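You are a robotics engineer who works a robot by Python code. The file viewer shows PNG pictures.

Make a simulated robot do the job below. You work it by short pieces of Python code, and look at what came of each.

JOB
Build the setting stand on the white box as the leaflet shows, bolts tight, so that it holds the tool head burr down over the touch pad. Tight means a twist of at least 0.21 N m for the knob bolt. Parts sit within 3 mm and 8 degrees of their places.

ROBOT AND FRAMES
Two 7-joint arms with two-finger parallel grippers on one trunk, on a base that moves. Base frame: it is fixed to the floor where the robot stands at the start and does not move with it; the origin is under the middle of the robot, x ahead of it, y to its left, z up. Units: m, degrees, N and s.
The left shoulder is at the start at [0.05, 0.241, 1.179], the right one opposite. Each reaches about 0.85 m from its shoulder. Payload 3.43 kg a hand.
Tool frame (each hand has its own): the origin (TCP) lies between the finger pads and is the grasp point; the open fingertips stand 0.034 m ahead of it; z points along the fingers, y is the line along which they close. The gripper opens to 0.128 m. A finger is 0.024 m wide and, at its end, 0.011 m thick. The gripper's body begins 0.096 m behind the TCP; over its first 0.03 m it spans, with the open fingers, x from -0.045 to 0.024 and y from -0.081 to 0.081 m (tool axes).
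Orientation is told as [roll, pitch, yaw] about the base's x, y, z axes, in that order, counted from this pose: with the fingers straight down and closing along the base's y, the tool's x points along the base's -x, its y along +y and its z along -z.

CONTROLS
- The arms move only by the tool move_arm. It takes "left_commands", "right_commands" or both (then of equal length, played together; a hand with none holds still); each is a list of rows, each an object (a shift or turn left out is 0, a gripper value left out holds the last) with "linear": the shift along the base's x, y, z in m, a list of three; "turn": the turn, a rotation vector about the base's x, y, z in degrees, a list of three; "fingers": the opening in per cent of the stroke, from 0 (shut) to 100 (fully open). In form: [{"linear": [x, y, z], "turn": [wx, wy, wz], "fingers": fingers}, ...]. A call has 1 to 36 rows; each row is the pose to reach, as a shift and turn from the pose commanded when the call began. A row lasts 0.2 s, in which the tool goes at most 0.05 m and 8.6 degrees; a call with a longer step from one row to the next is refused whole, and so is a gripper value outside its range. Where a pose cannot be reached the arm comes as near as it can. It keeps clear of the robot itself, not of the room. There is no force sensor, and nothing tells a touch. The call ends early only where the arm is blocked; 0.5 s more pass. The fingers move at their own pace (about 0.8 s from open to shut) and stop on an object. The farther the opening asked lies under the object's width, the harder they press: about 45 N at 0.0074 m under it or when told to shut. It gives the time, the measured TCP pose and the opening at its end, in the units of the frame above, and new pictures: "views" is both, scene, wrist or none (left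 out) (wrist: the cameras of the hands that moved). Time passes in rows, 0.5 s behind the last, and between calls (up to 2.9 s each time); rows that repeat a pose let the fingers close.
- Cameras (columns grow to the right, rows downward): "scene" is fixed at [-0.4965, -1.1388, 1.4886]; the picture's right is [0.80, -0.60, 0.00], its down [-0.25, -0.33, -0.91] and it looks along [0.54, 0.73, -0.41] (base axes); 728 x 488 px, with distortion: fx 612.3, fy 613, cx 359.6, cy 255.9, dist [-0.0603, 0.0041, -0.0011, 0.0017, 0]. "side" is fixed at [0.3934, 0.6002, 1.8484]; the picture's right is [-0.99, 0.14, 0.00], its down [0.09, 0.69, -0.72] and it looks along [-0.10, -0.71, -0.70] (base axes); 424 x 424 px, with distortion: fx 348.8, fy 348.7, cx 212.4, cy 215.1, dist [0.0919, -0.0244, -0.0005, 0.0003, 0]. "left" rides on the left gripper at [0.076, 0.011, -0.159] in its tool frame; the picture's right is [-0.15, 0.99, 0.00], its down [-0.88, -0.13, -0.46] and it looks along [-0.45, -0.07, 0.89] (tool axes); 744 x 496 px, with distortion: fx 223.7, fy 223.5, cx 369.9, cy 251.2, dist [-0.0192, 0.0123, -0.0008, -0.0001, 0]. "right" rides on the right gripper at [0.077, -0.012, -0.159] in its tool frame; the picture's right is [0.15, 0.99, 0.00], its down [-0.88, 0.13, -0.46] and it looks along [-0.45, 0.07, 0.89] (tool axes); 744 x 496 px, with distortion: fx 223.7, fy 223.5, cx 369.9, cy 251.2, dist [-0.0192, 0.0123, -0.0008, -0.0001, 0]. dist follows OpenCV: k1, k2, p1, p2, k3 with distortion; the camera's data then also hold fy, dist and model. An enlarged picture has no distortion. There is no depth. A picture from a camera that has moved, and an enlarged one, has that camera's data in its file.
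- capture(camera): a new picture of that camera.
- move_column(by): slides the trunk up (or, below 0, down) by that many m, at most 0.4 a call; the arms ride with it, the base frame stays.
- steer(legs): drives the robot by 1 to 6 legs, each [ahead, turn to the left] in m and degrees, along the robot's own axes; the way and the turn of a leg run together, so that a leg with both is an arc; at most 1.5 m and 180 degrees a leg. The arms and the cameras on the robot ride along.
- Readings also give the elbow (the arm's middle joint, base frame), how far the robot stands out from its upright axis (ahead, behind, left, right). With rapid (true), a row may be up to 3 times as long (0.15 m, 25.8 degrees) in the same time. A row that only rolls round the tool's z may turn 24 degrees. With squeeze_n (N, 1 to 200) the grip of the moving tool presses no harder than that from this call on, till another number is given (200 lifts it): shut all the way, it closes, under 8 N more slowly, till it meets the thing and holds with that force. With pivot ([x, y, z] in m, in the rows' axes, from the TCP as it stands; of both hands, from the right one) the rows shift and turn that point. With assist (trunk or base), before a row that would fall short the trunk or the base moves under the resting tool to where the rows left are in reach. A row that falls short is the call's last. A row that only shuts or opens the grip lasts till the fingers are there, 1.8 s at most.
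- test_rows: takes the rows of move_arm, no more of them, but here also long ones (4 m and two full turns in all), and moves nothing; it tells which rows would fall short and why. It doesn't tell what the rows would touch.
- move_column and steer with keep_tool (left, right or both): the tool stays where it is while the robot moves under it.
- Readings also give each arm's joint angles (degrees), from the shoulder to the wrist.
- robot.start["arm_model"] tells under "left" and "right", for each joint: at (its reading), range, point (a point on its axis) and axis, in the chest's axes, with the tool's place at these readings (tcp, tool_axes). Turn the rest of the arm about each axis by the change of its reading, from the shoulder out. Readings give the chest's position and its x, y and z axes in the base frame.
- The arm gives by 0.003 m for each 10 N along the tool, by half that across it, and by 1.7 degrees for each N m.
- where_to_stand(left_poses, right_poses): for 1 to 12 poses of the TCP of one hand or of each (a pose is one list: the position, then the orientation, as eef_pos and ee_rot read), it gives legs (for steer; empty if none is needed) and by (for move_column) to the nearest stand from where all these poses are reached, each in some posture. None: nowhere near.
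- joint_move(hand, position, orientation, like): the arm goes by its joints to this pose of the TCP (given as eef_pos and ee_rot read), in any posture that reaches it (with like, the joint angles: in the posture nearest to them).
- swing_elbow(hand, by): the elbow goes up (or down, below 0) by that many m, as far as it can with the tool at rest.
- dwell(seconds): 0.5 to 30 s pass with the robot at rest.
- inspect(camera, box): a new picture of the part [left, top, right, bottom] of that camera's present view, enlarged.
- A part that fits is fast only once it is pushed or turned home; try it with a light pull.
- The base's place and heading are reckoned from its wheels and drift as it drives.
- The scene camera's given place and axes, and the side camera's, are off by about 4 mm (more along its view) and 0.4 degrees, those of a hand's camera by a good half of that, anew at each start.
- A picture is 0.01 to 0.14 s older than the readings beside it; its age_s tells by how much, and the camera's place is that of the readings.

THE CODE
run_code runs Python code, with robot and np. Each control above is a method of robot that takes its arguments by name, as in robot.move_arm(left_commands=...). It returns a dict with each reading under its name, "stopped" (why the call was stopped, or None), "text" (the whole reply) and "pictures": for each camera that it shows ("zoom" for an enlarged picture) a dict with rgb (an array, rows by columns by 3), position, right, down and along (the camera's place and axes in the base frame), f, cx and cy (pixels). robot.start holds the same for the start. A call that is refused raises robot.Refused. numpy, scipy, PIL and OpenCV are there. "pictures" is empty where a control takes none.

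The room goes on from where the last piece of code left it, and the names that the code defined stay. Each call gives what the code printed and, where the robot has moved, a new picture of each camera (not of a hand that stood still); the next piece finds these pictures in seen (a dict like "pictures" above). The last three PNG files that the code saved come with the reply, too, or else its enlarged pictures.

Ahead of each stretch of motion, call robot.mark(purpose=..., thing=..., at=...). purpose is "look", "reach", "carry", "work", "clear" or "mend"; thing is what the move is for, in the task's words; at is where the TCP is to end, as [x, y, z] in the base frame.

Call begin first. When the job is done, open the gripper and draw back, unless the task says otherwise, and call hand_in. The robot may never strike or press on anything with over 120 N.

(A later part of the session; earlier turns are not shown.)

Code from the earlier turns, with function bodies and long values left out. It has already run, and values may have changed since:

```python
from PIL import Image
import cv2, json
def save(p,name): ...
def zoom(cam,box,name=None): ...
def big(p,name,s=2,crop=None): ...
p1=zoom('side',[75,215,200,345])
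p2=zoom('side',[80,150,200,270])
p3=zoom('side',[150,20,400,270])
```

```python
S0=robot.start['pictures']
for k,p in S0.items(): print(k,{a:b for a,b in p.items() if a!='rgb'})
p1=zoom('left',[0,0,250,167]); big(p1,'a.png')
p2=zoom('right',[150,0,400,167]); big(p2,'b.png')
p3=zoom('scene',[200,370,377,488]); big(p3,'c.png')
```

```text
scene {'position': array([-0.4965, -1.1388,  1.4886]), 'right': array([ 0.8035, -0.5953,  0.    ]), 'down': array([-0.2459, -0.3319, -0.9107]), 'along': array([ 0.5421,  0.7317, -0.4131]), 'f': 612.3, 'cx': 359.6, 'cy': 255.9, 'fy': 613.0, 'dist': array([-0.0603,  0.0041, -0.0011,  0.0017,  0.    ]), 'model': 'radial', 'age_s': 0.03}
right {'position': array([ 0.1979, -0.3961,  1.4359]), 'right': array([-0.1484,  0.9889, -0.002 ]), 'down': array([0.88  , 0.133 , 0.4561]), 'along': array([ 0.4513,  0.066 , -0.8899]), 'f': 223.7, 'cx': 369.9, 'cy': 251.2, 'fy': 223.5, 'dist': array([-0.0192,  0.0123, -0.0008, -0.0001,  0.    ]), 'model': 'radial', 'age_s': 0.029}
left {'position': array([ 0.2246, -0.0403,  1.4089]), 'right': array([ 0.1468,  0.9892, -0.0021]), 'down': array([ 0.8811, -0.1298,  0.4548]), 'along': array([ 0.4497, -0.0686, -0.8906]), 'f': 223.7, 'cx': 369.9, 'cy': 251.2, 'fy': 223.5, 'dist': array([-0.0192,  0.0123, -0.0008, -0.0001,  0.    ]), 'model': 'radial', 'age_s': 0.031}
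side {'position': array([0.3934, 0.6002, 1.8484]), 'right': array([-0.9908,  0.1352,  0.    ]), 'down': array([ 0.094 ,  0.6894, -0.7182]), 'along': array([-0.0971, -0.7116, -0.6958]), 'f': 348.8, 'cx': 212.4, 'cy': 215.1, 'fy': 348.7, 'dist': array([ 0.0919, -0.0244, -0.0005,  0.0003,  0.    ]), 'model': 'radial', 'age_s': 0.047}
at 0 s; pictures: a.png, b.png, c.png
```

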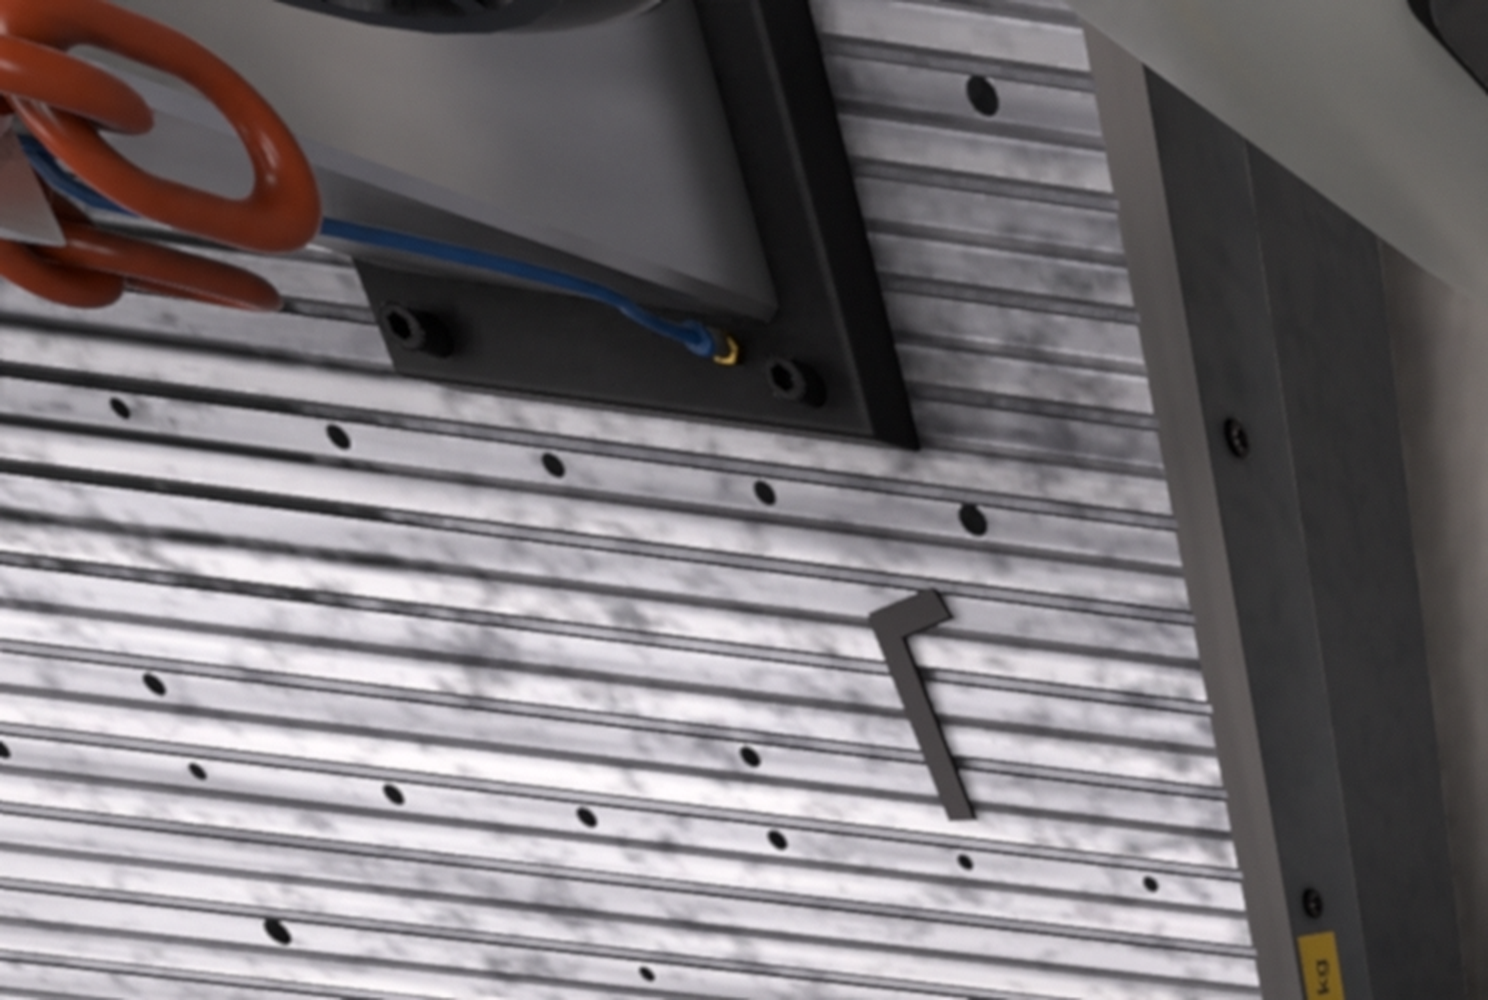

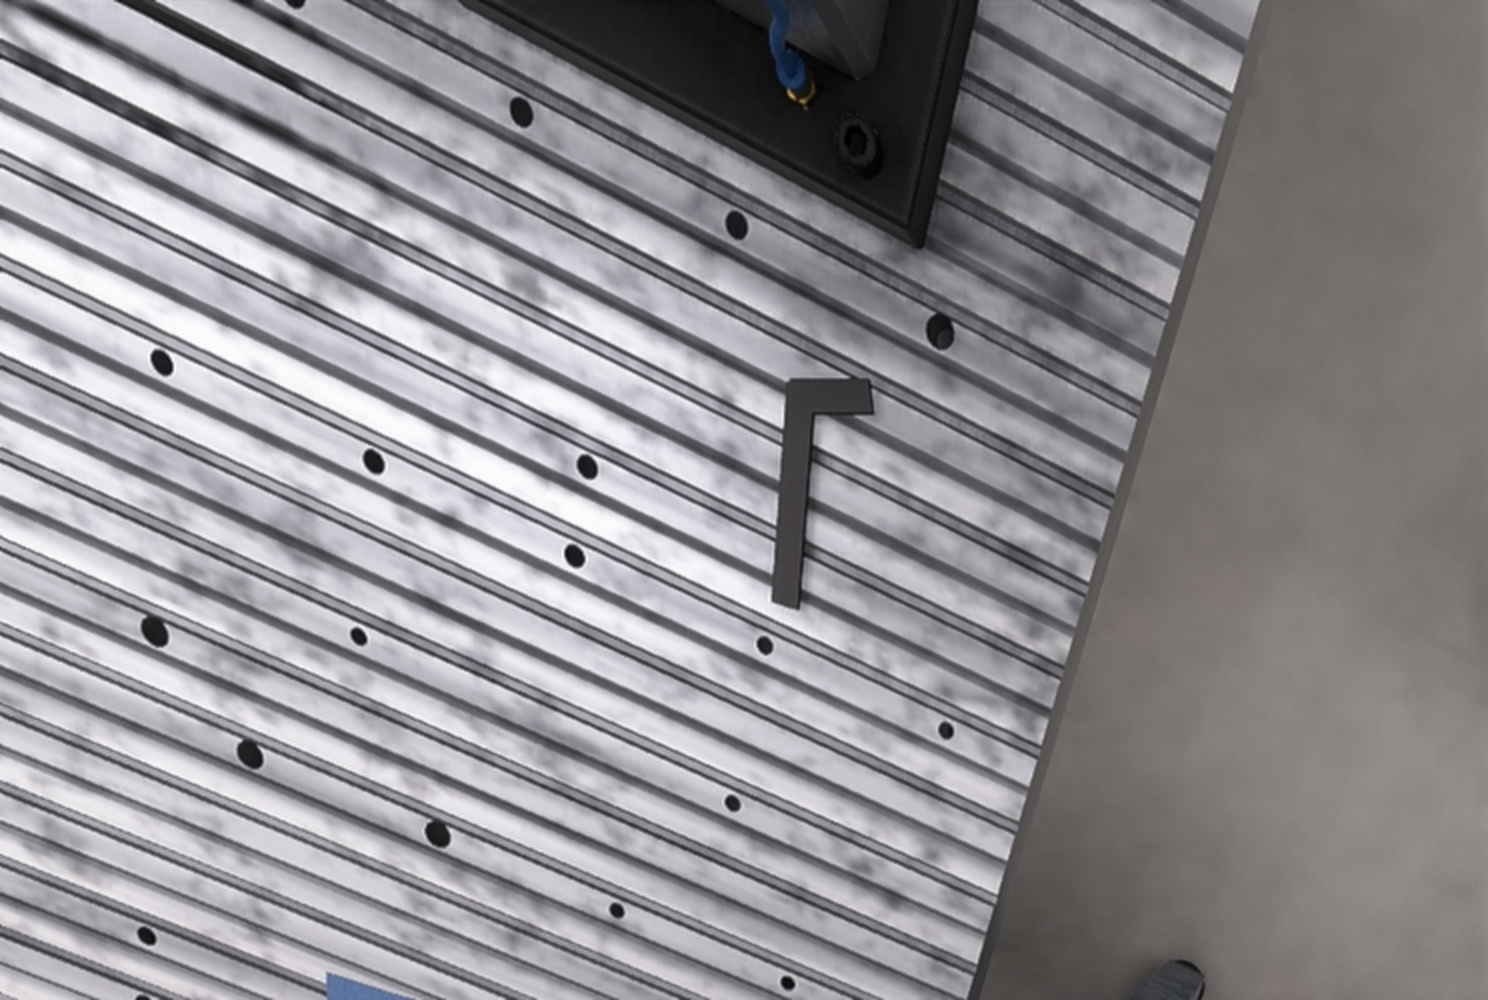

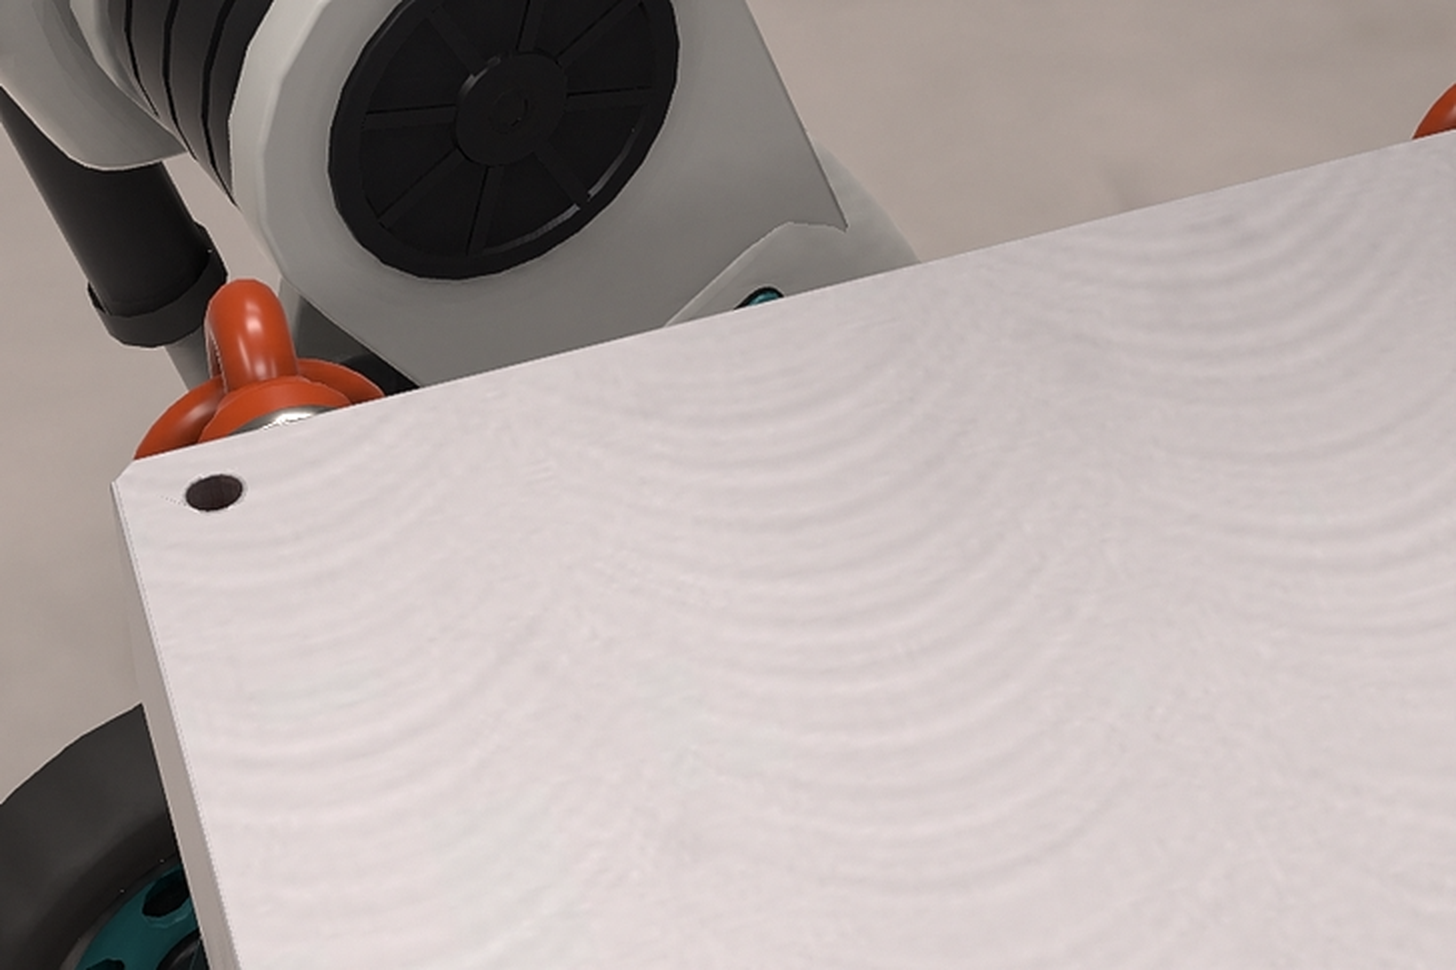

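```python
def Kd(p):
    K=np.array([[p['f'],0,p['cx']],[0,p.get('fy',p['f']),p['cy']],[0,0,1.]])
    d=np.array(p['dist'],float) if 'dist' in p and p['dist'] is not None else np.zeros(5)
    return K,d
def Rcam(p):
    R=np.array([p['right'],p['down'],p['along']],float).T
    U,_,Vt=np.linalg.svd(R); return U@Vt
def ray(p,u,v):
    K,d=Kd(p)
    xy=cv2.undistortPointsIter(np.array([[[u,v]]],float),K,d,None,None,(3,50,1e-9))[0,0]
    r=Rcam(p)@np.array([xy[0],xy[1],1.]); return np.array(p['position'],float),r/np.linalg.norm(r)
def proj(p,X):
    K,d=Kd(p); X=np.atleast_2d(np.asarray(X,float))
    Xc=(X-np.array(p['position']))@Rcam(p)
    uv,_=cv2.projectPoints(Xc.reshape(-1,1,3),np.zeros(3),np.zeros(3),K,d)
    return uv.reshape(-1,2)
def onz(p,u,v,z):
    o,r=ray(p,u,v); return o+r*(z-o[2])/r[2]
def tri(obs):
    A=np.zeros((3,3));b=np.zeros(3);rs=[]
    for p,u,v in obs:
        o,r=ray(p,u,v); M=np.eye(3)-np.outer(r,r); A+=M;b+=M@o; rs.append((o,M))
    X=np.linalg.solve(A,b)
    return X,[round(float(np.linalg.norm(M@(X-o))),4) for o,M in rs]
np.set_printoptions(precision=4,suppress=True,linewidth=160)
sc,sd,L0,R0=S0['scene'],S0['side'],S0['left'],S0['right']
print('yellow top',tri([(sc,565,308),(sd,160,196),(R0,307,237),(L0,207,261)]))
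print('dial',tri([(sc,447,236),(sd,168,243),(R0,428,255),(L0,312,248)]))
print('table corner',tri([(sc,512,350),(sd,195,199),(R0,312,178),(L0,191,205)]))
for z in (0.85,0.9,0.95,1.0,1.05):
    print(z,onz(sc,224,431,z),onz(sc,409,384,z),onz(sc,213,428,z),onz(sc,416,377,z),onz(sc,502,483,z))
```

```text
yellow top (array([ 0.4601, -0.527 ,  0.8875]), [0.0072, 0.0013, 0.0015, 0.007])
dial (array([ 0.4368, -0.2114,  0.9435]), [0.0059, 0.0016, 0.003, 0.0053])
table corner (array([ 0.3128, -0.5262,  0.8492]), [0.0031, 0.0039, 0.0026, 0.0074])
0.85 [-0.2212 -0.412   0.85  ] [ 0.0908 -0.4897  0.85  ] [-0.2322 -0.3954  0.85  ] [ 0.1141 -0.4815  0.85  ] [ 0.044  -0.7433  0.85  ]
0.9 [-0.2427 -0.4689  0.9   ] [ 0.0448 -0.5405  0.9   ] [-0.2529 -0.4536  0.9   ] [ 0.0663 -0.5329  0.9   ] [ 0.0017 -0.7743  0.9   ]
0.95 [-0.2643 -0.5258  0.95  ] [-0.0012 -0.5913  0.95  ] [-0.2736 -0.5118  0.95  ] [ 0.0185 -0.5844  0.95  ] [-0.0407 -0.8052  0.95  ]
1.0 [-0.2858 -0.5827  1.    ] [-0.0472 -0.6422  1.    ] [-0.2943 -0.57    1.    ] [-0.0293 -0.6359  1.    ] [-0.083  -0.8362  1.    ]
1.05 [-0.3074 -0.6396  1.05  ] [-0.0931 -0.693   1.05  ] [-0.315  -0.6282  1.05  ] [-0.0771 -0.6873  1.05  ] [-0.1253 -0.8672  1.05  ]
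at 0 s; pictures: none, as the robot has not moved
```

```python
p1=zoom('side',[235,105,305,175]); big(p1,'a.png',2.5)
p2=zoom('left',[0,0,124,83]); big(p2,'b.png',2)
for z in (0.9,0.95,1.0,1.05):
    print(z,proj(sd,[onz(sc,416,377,z),onz(sc,502,483,z)]).ravel(),proj(L0,[onz(sc,416,377,z),onz(sc,502,483,z)]).ravel(), proj(p1,[onz(sc,416,377,z),onz(sc,502,483,z)]).ravel()*2.5)
```

```text
0.9 [252.2777 184.5844 254.7019 151.7076] [  92.0389   83.5725 -108.779    40.5341] [ 265.1978 1200.6334  300.4338  702.7535]
0.95 [261.579  167.0068 262.9523 138.3625] [ -17.7003   32.4726 -349.9887  -60.4808] [405.4258 934.399  424.1359 502.4607]
1.0 [270.8637 149.4849 271.3401 124.7966] [ -265.9037   -87.3527 -1042.4754  -350.7123] [544.4516 670.447  549.1275 300.0799]
1.05 [280.1445 131.9931 279.8755 110.9936] [-1199.0656  -542.0894 -3935.5004 -1555.7047] [682.2906 408.7482 675.429   95.5784]
at 0 s; pictures: a.png, b.png
```

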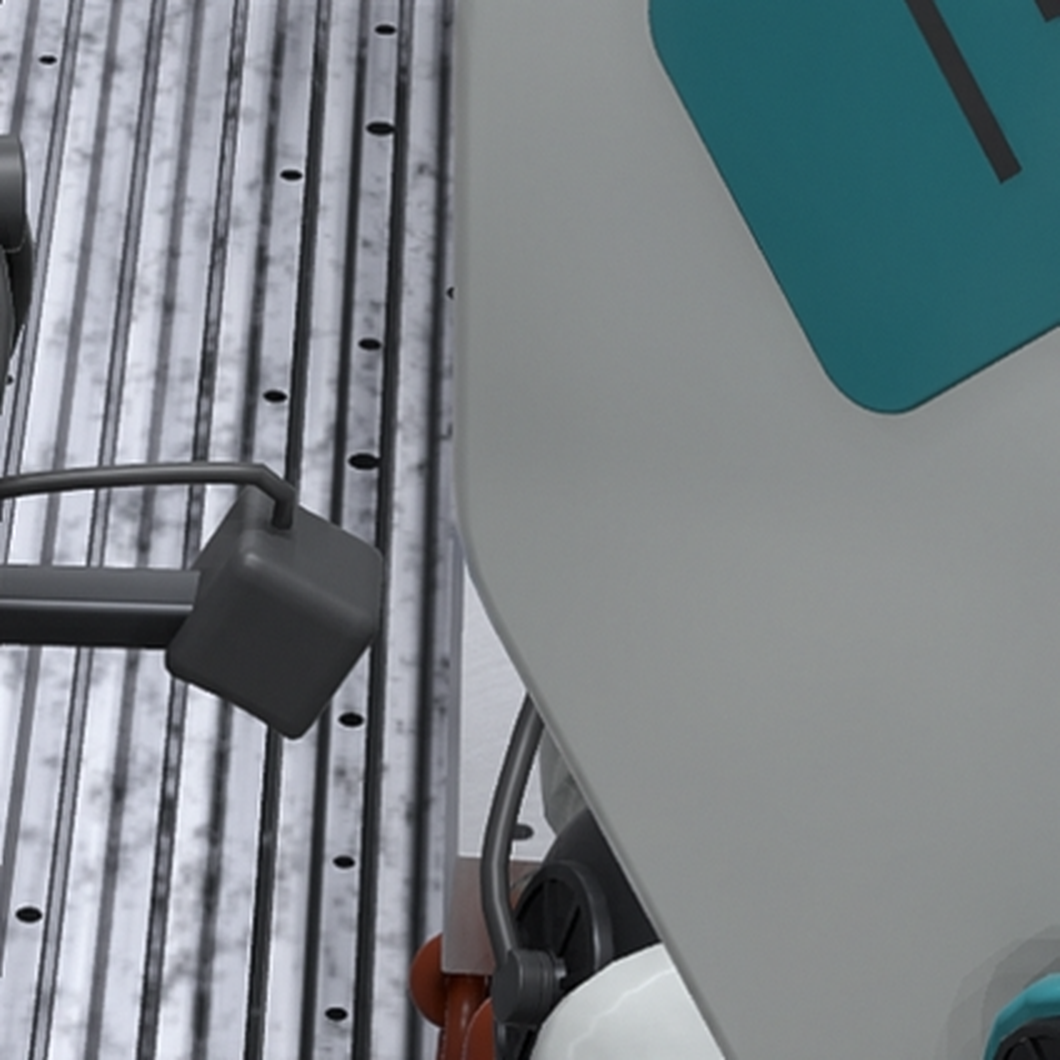

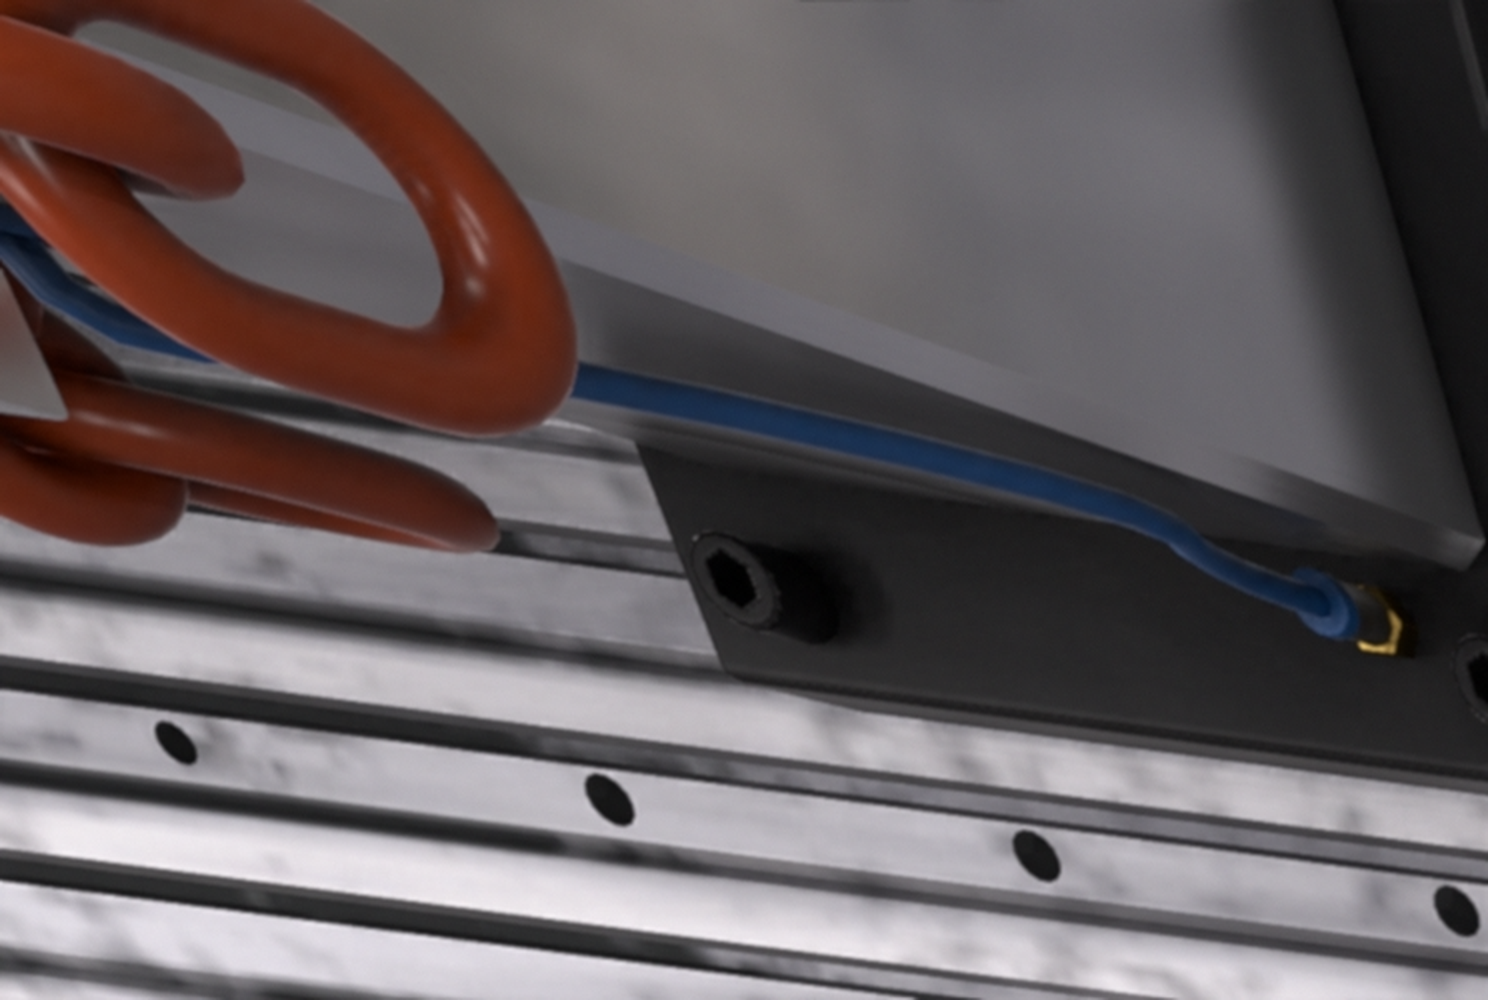

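```python
import time, os
print(os.cpu_count())
SZ={'scene':(728,488),'side':(424,424),'left':(744,496),'right':(744,496)}
def mosaic(cam,box,s=6):
    W,H=SZ[cam]; w,h=W/s,H/s
    x0,y0,x1,y1=box
    nx=max(1,int(np.ceil((x1-x0-w)/(w*0.85)))+1); ny=max(1,int(np.ceil((y1-y0-h)/(h*0.85)))+1)
    xs=np.linspace(x0,x1-w,nx) if nx>1 else [(x0+x1-w)/2]
    ys=np.linspace(y0,y1-h,ny) if ny>1 else [(y0+y1-h)/2]
    tiles=[]
    for y in ys:
        for x in xs:
            xx=min(max(x,0),W-w); yy=min(max(y,0),H-h)
            tiles.append(zoom(cam,[xx,yy,xx+w,yy+h]))
    if len(tiles)==1: return tiles[0]
    f=np.mean([t['f'] for t in tiles])
    ext=np.array([[(-t['cx'])*f/t['f'],(-t['cy'])*f/t['f'],(t['rgb'].shape[1]-t['cx'])*f/t['f'],(t['rgb'].shape[0]-t['cy'])*f/t['f']] for t in tiles])
    cx,cy=-np.floor(ext[:,0].min()),-np.floor(ext[:,1].min())
    Wm,Hm=int(ext[:,2].max()+cx),int(ext[:,3].max()+cy)
    acc=np.zeros((Hm,Wm,3),np.float32);wt=np.zeros((Hm,Wm),np.float32)
    for t in tiles:
        k=f/t['f']; M=np.array([[k,0,cx-k*t['cx']],[0,k,cy-k*t['cy']]])
        hh,ww=t['rgb'].shape[:2]
        m=np.minimum.outer(np.minimum(np.arange(hh),np.arange(hh)[::-1]),np.minimum(np.arange(ww),np.arange(ww)[::-1])).astype(np.float32)
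        m=np.clip(m-2,0,40)
        im=cv2.warpAffine(t['rgb'].astype(np.float32),M,(Wm,Hm),flags=cv2.INTER_CUBIC); mm=cv2.warpAffine(m,M,(Wm,Hm))
        acc+=im*mm[...,None]; wt+=mm
    out={k:tiles[0][k] for k in ('position','right','down','along')}
    out.update(f=f,cx=cx,cy=cy,rgb=np.clip(acc/np.maximum(wt,1e-6)[...,None],0,255).astype(np.uint8))
    return out
t=time.time()
Msc=mosaic('scene',[370,110,710,370]); print(Msc['rgb'].shape,time.time()-t)
Msd=mosaic('side',[0,150,200,360]); print(Msd['rgb'].shape,time.time()-t)
Mbox=mosaic('scene',[205,360,510,488])
ML=mosaic('left',[150,195,445,312]); MR=mosaic('right',[280,170,480,312]); print(time.time()-t)
save(Msc,'a.png'); save(Msd,'b.png'); save(MR,'c.png')
```

```text
2
(1562, 2041, 3) 23.191917896270752
(1261, 1185, 3) 36.646618366241455
60.03612947463989
at 0 s; pictures: b.png, c.png
```

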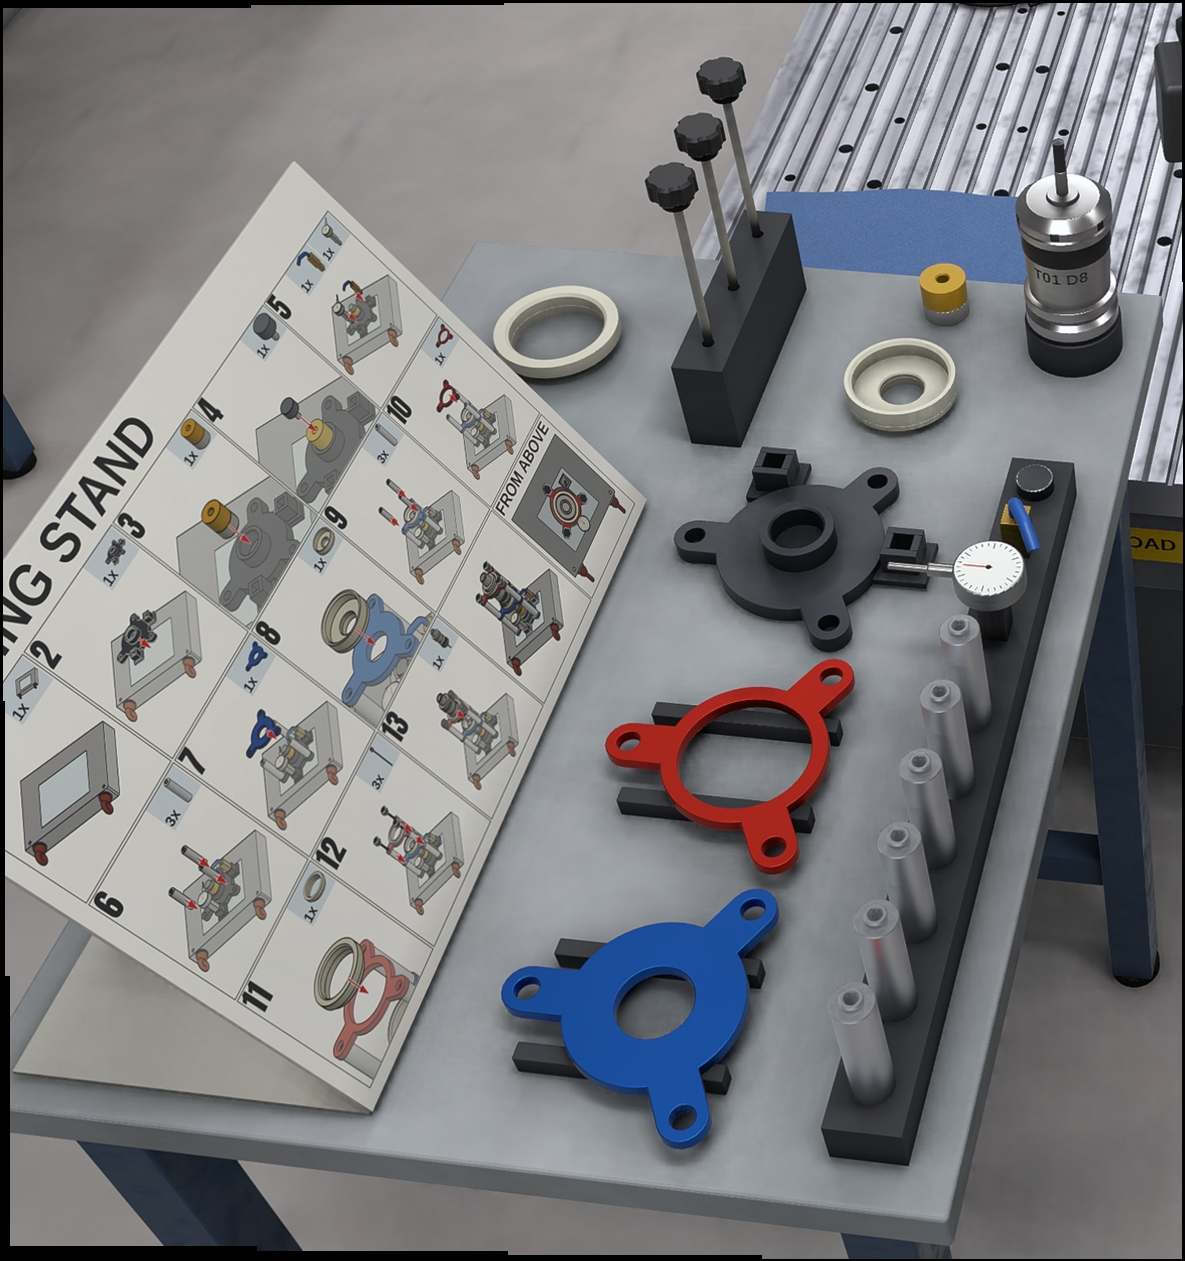

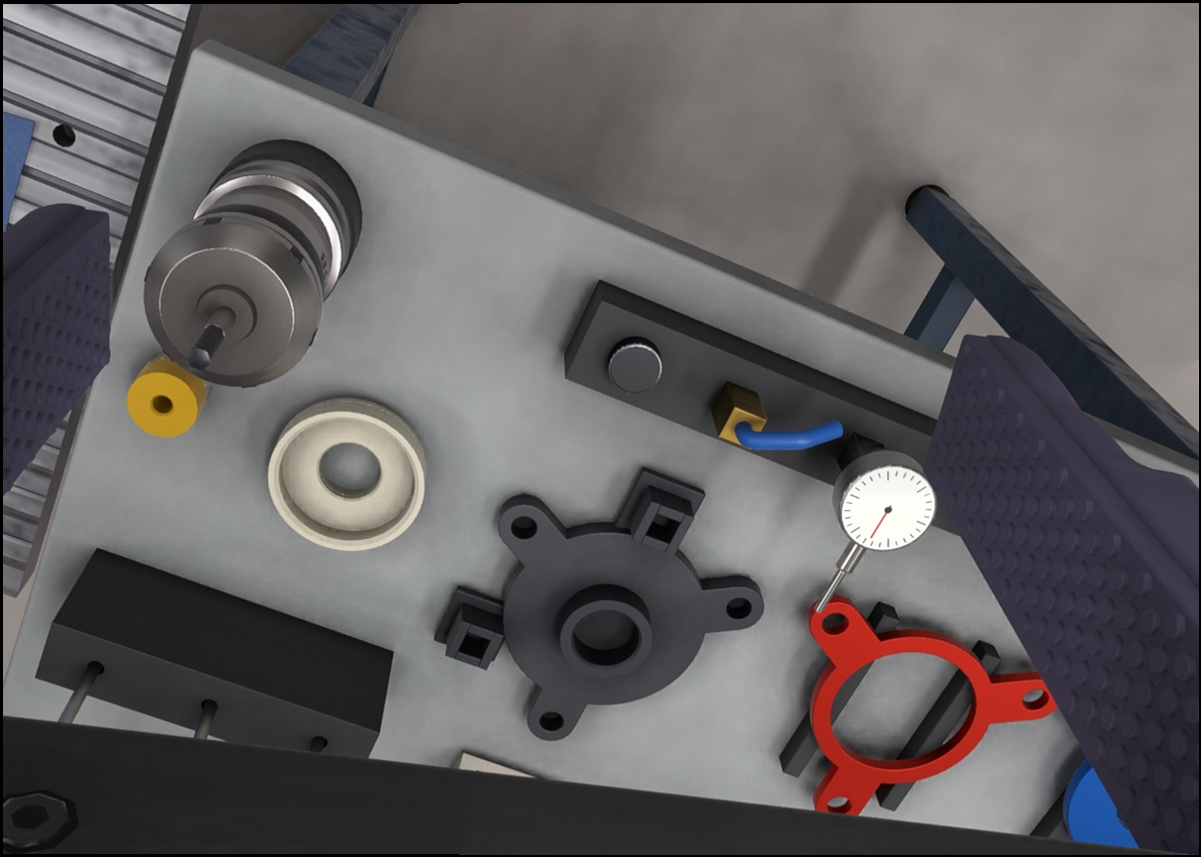

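```python
def view(p,name,crop=None,s=1,pts=None,grid=0):
    im=np.asarray(p['rgb']).astype(np.uint8)
    x0,y0,x1,y1=crop if crop is not None else (0,0,im.shape[1],im.shape[0])
    M=np.array([[s,0,-x0*s+(s-1)/2],[0,s,-y0*s+(s-1)/2]],float)
    out=cv2.warpAffine(im,M,(int((x1-x0)*s),int((y1-y0)*s)),flags=cv2.INTER_CUBIC)
    if pts is not None:
        for q in pts:
            cv2.circle(out,(int(((q[0]-x0)*s+(s-1)/2)*16),int(((q[1]-y0)*s+(s-1)/2)*16)),16,(0,255,0),-1,cv2.LINE_AA,4)
    Image.fromarray(out).save(name); return out
view(Msc,'a.png',(0,0,1600,1000))
view(ML,'b.png',None,0.9)
view(Mbox,'c.png',None,0.85)
print(ML['rgb'].shape,Mbox['rgb'].shape)
```

```text
(708, 1770, 3) (765, 1818, 3)
at 0 s; pictures: a.png, b.png, c.png
```

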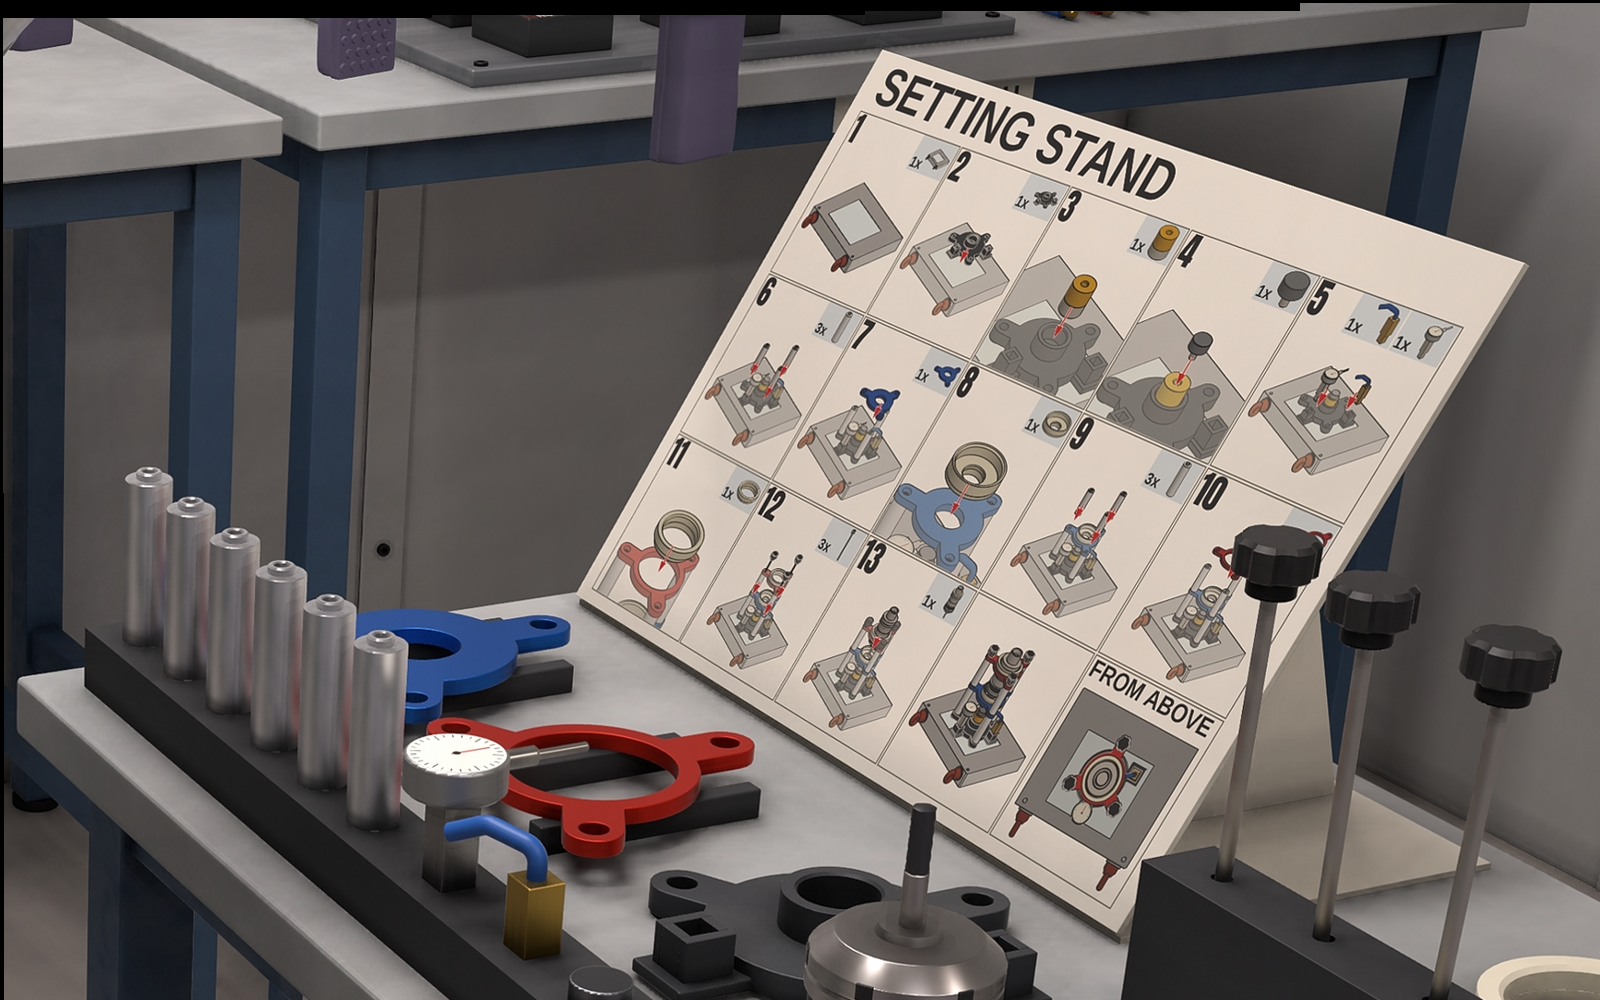

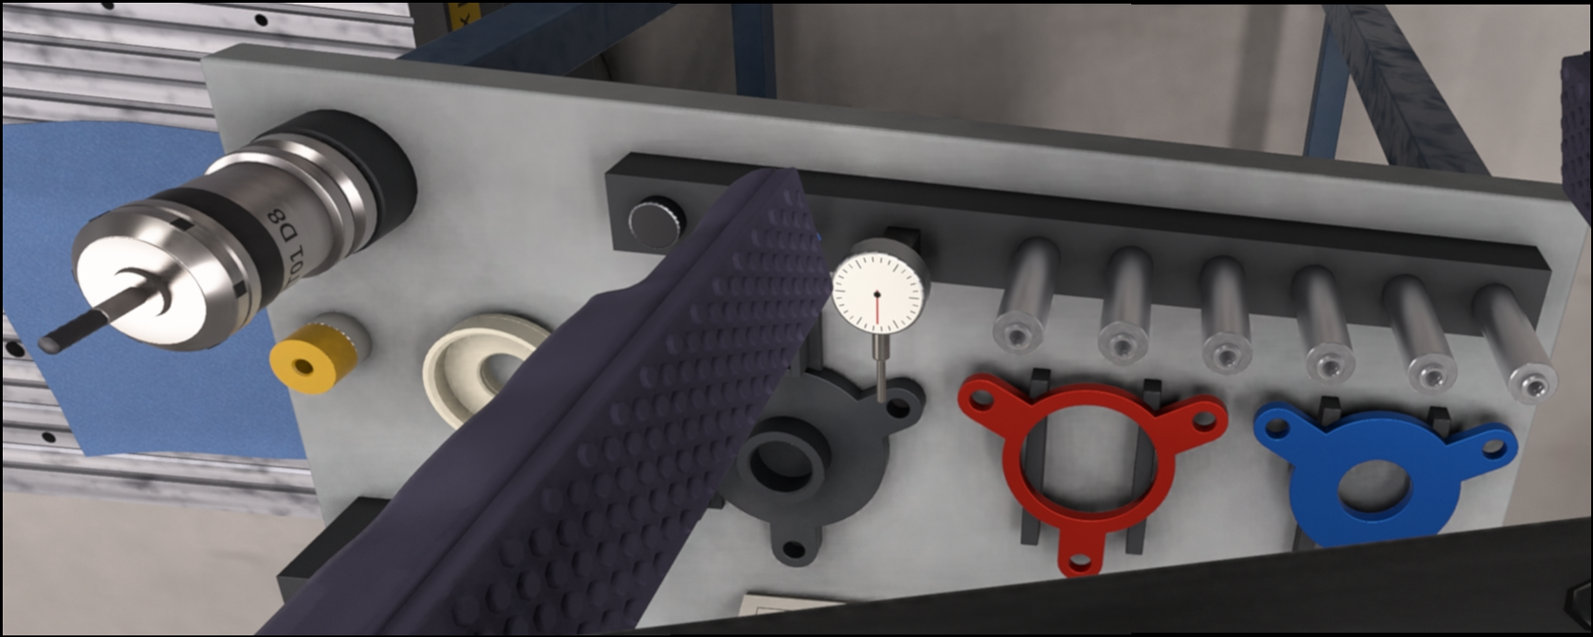

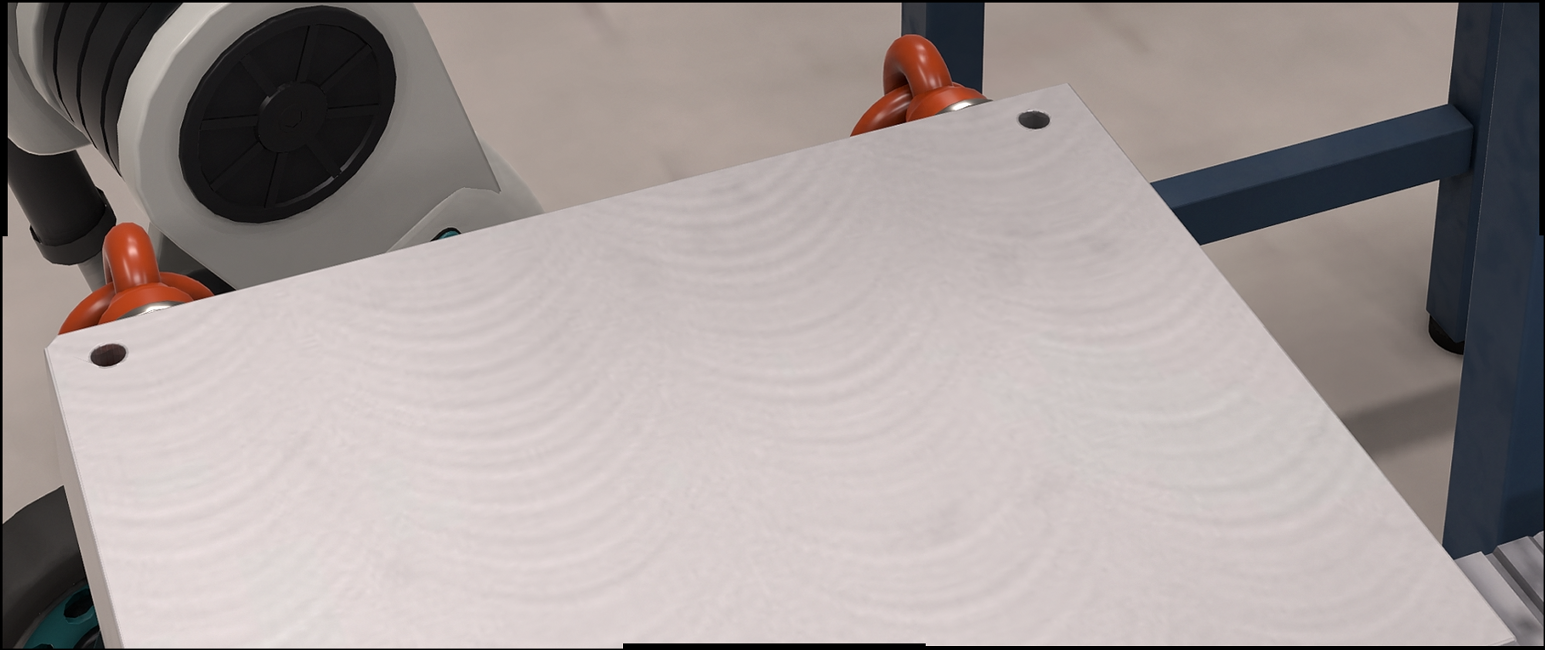

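```python
TR=tri([(Msc,1524,264),(Msd,294,162)]);BR=tri([(Msc,1118,935),(Msd,647,502)]);BL=tri([(Msc,579,597),(Msd,373,1110)])
print(TR,BR,BL,np.linalg.norm(TR[0]-BR[0]),np.linalg.norm(BL[0]-BR[0]))
Wl=np.linalg.norm(BL[0]-BR[0]);Hl=np.linalg.norm(TR[0]-BR[0])
k=3000/Wl
Hm=cv2.getPerspectiveTransform(np.float32([[883,50],[1524,264],[1118,935],[579,597]]),np.float32([[0,0],[3000,0],[3000,Hl*k],[0,Hl*k]]))
LF=cv2.warpPerspective(Msc['rgb'],Hm,(3000,int(Hl*k)),flags=cv2.INTER_CUBIC)
print(LF.shape)
lf={'rgb':LF}
view(lf,'a.png',None,0.5)
view(lf,'b.png',(1750,LF.shape[0]-750,3000,LF.shape[0]),1.25)
view(lf,'c.png',(1750,200,3000,950),1.25)
```

```text
(array([ 0.8039, -0.4047,  1.1244]), [0.0062, 0.0062]) (array([ 0.6596, -0.3662,  0.8646]), [0.0059, 0.0059]) (array([0.7648, 0.0377, 0.8683]), [0.0067, 0.0067]) 0.29965459793502963 0.41735346052336963
(2153, 3000, 3)
at 0 s; pictures: a.png, b.png, c.png
```

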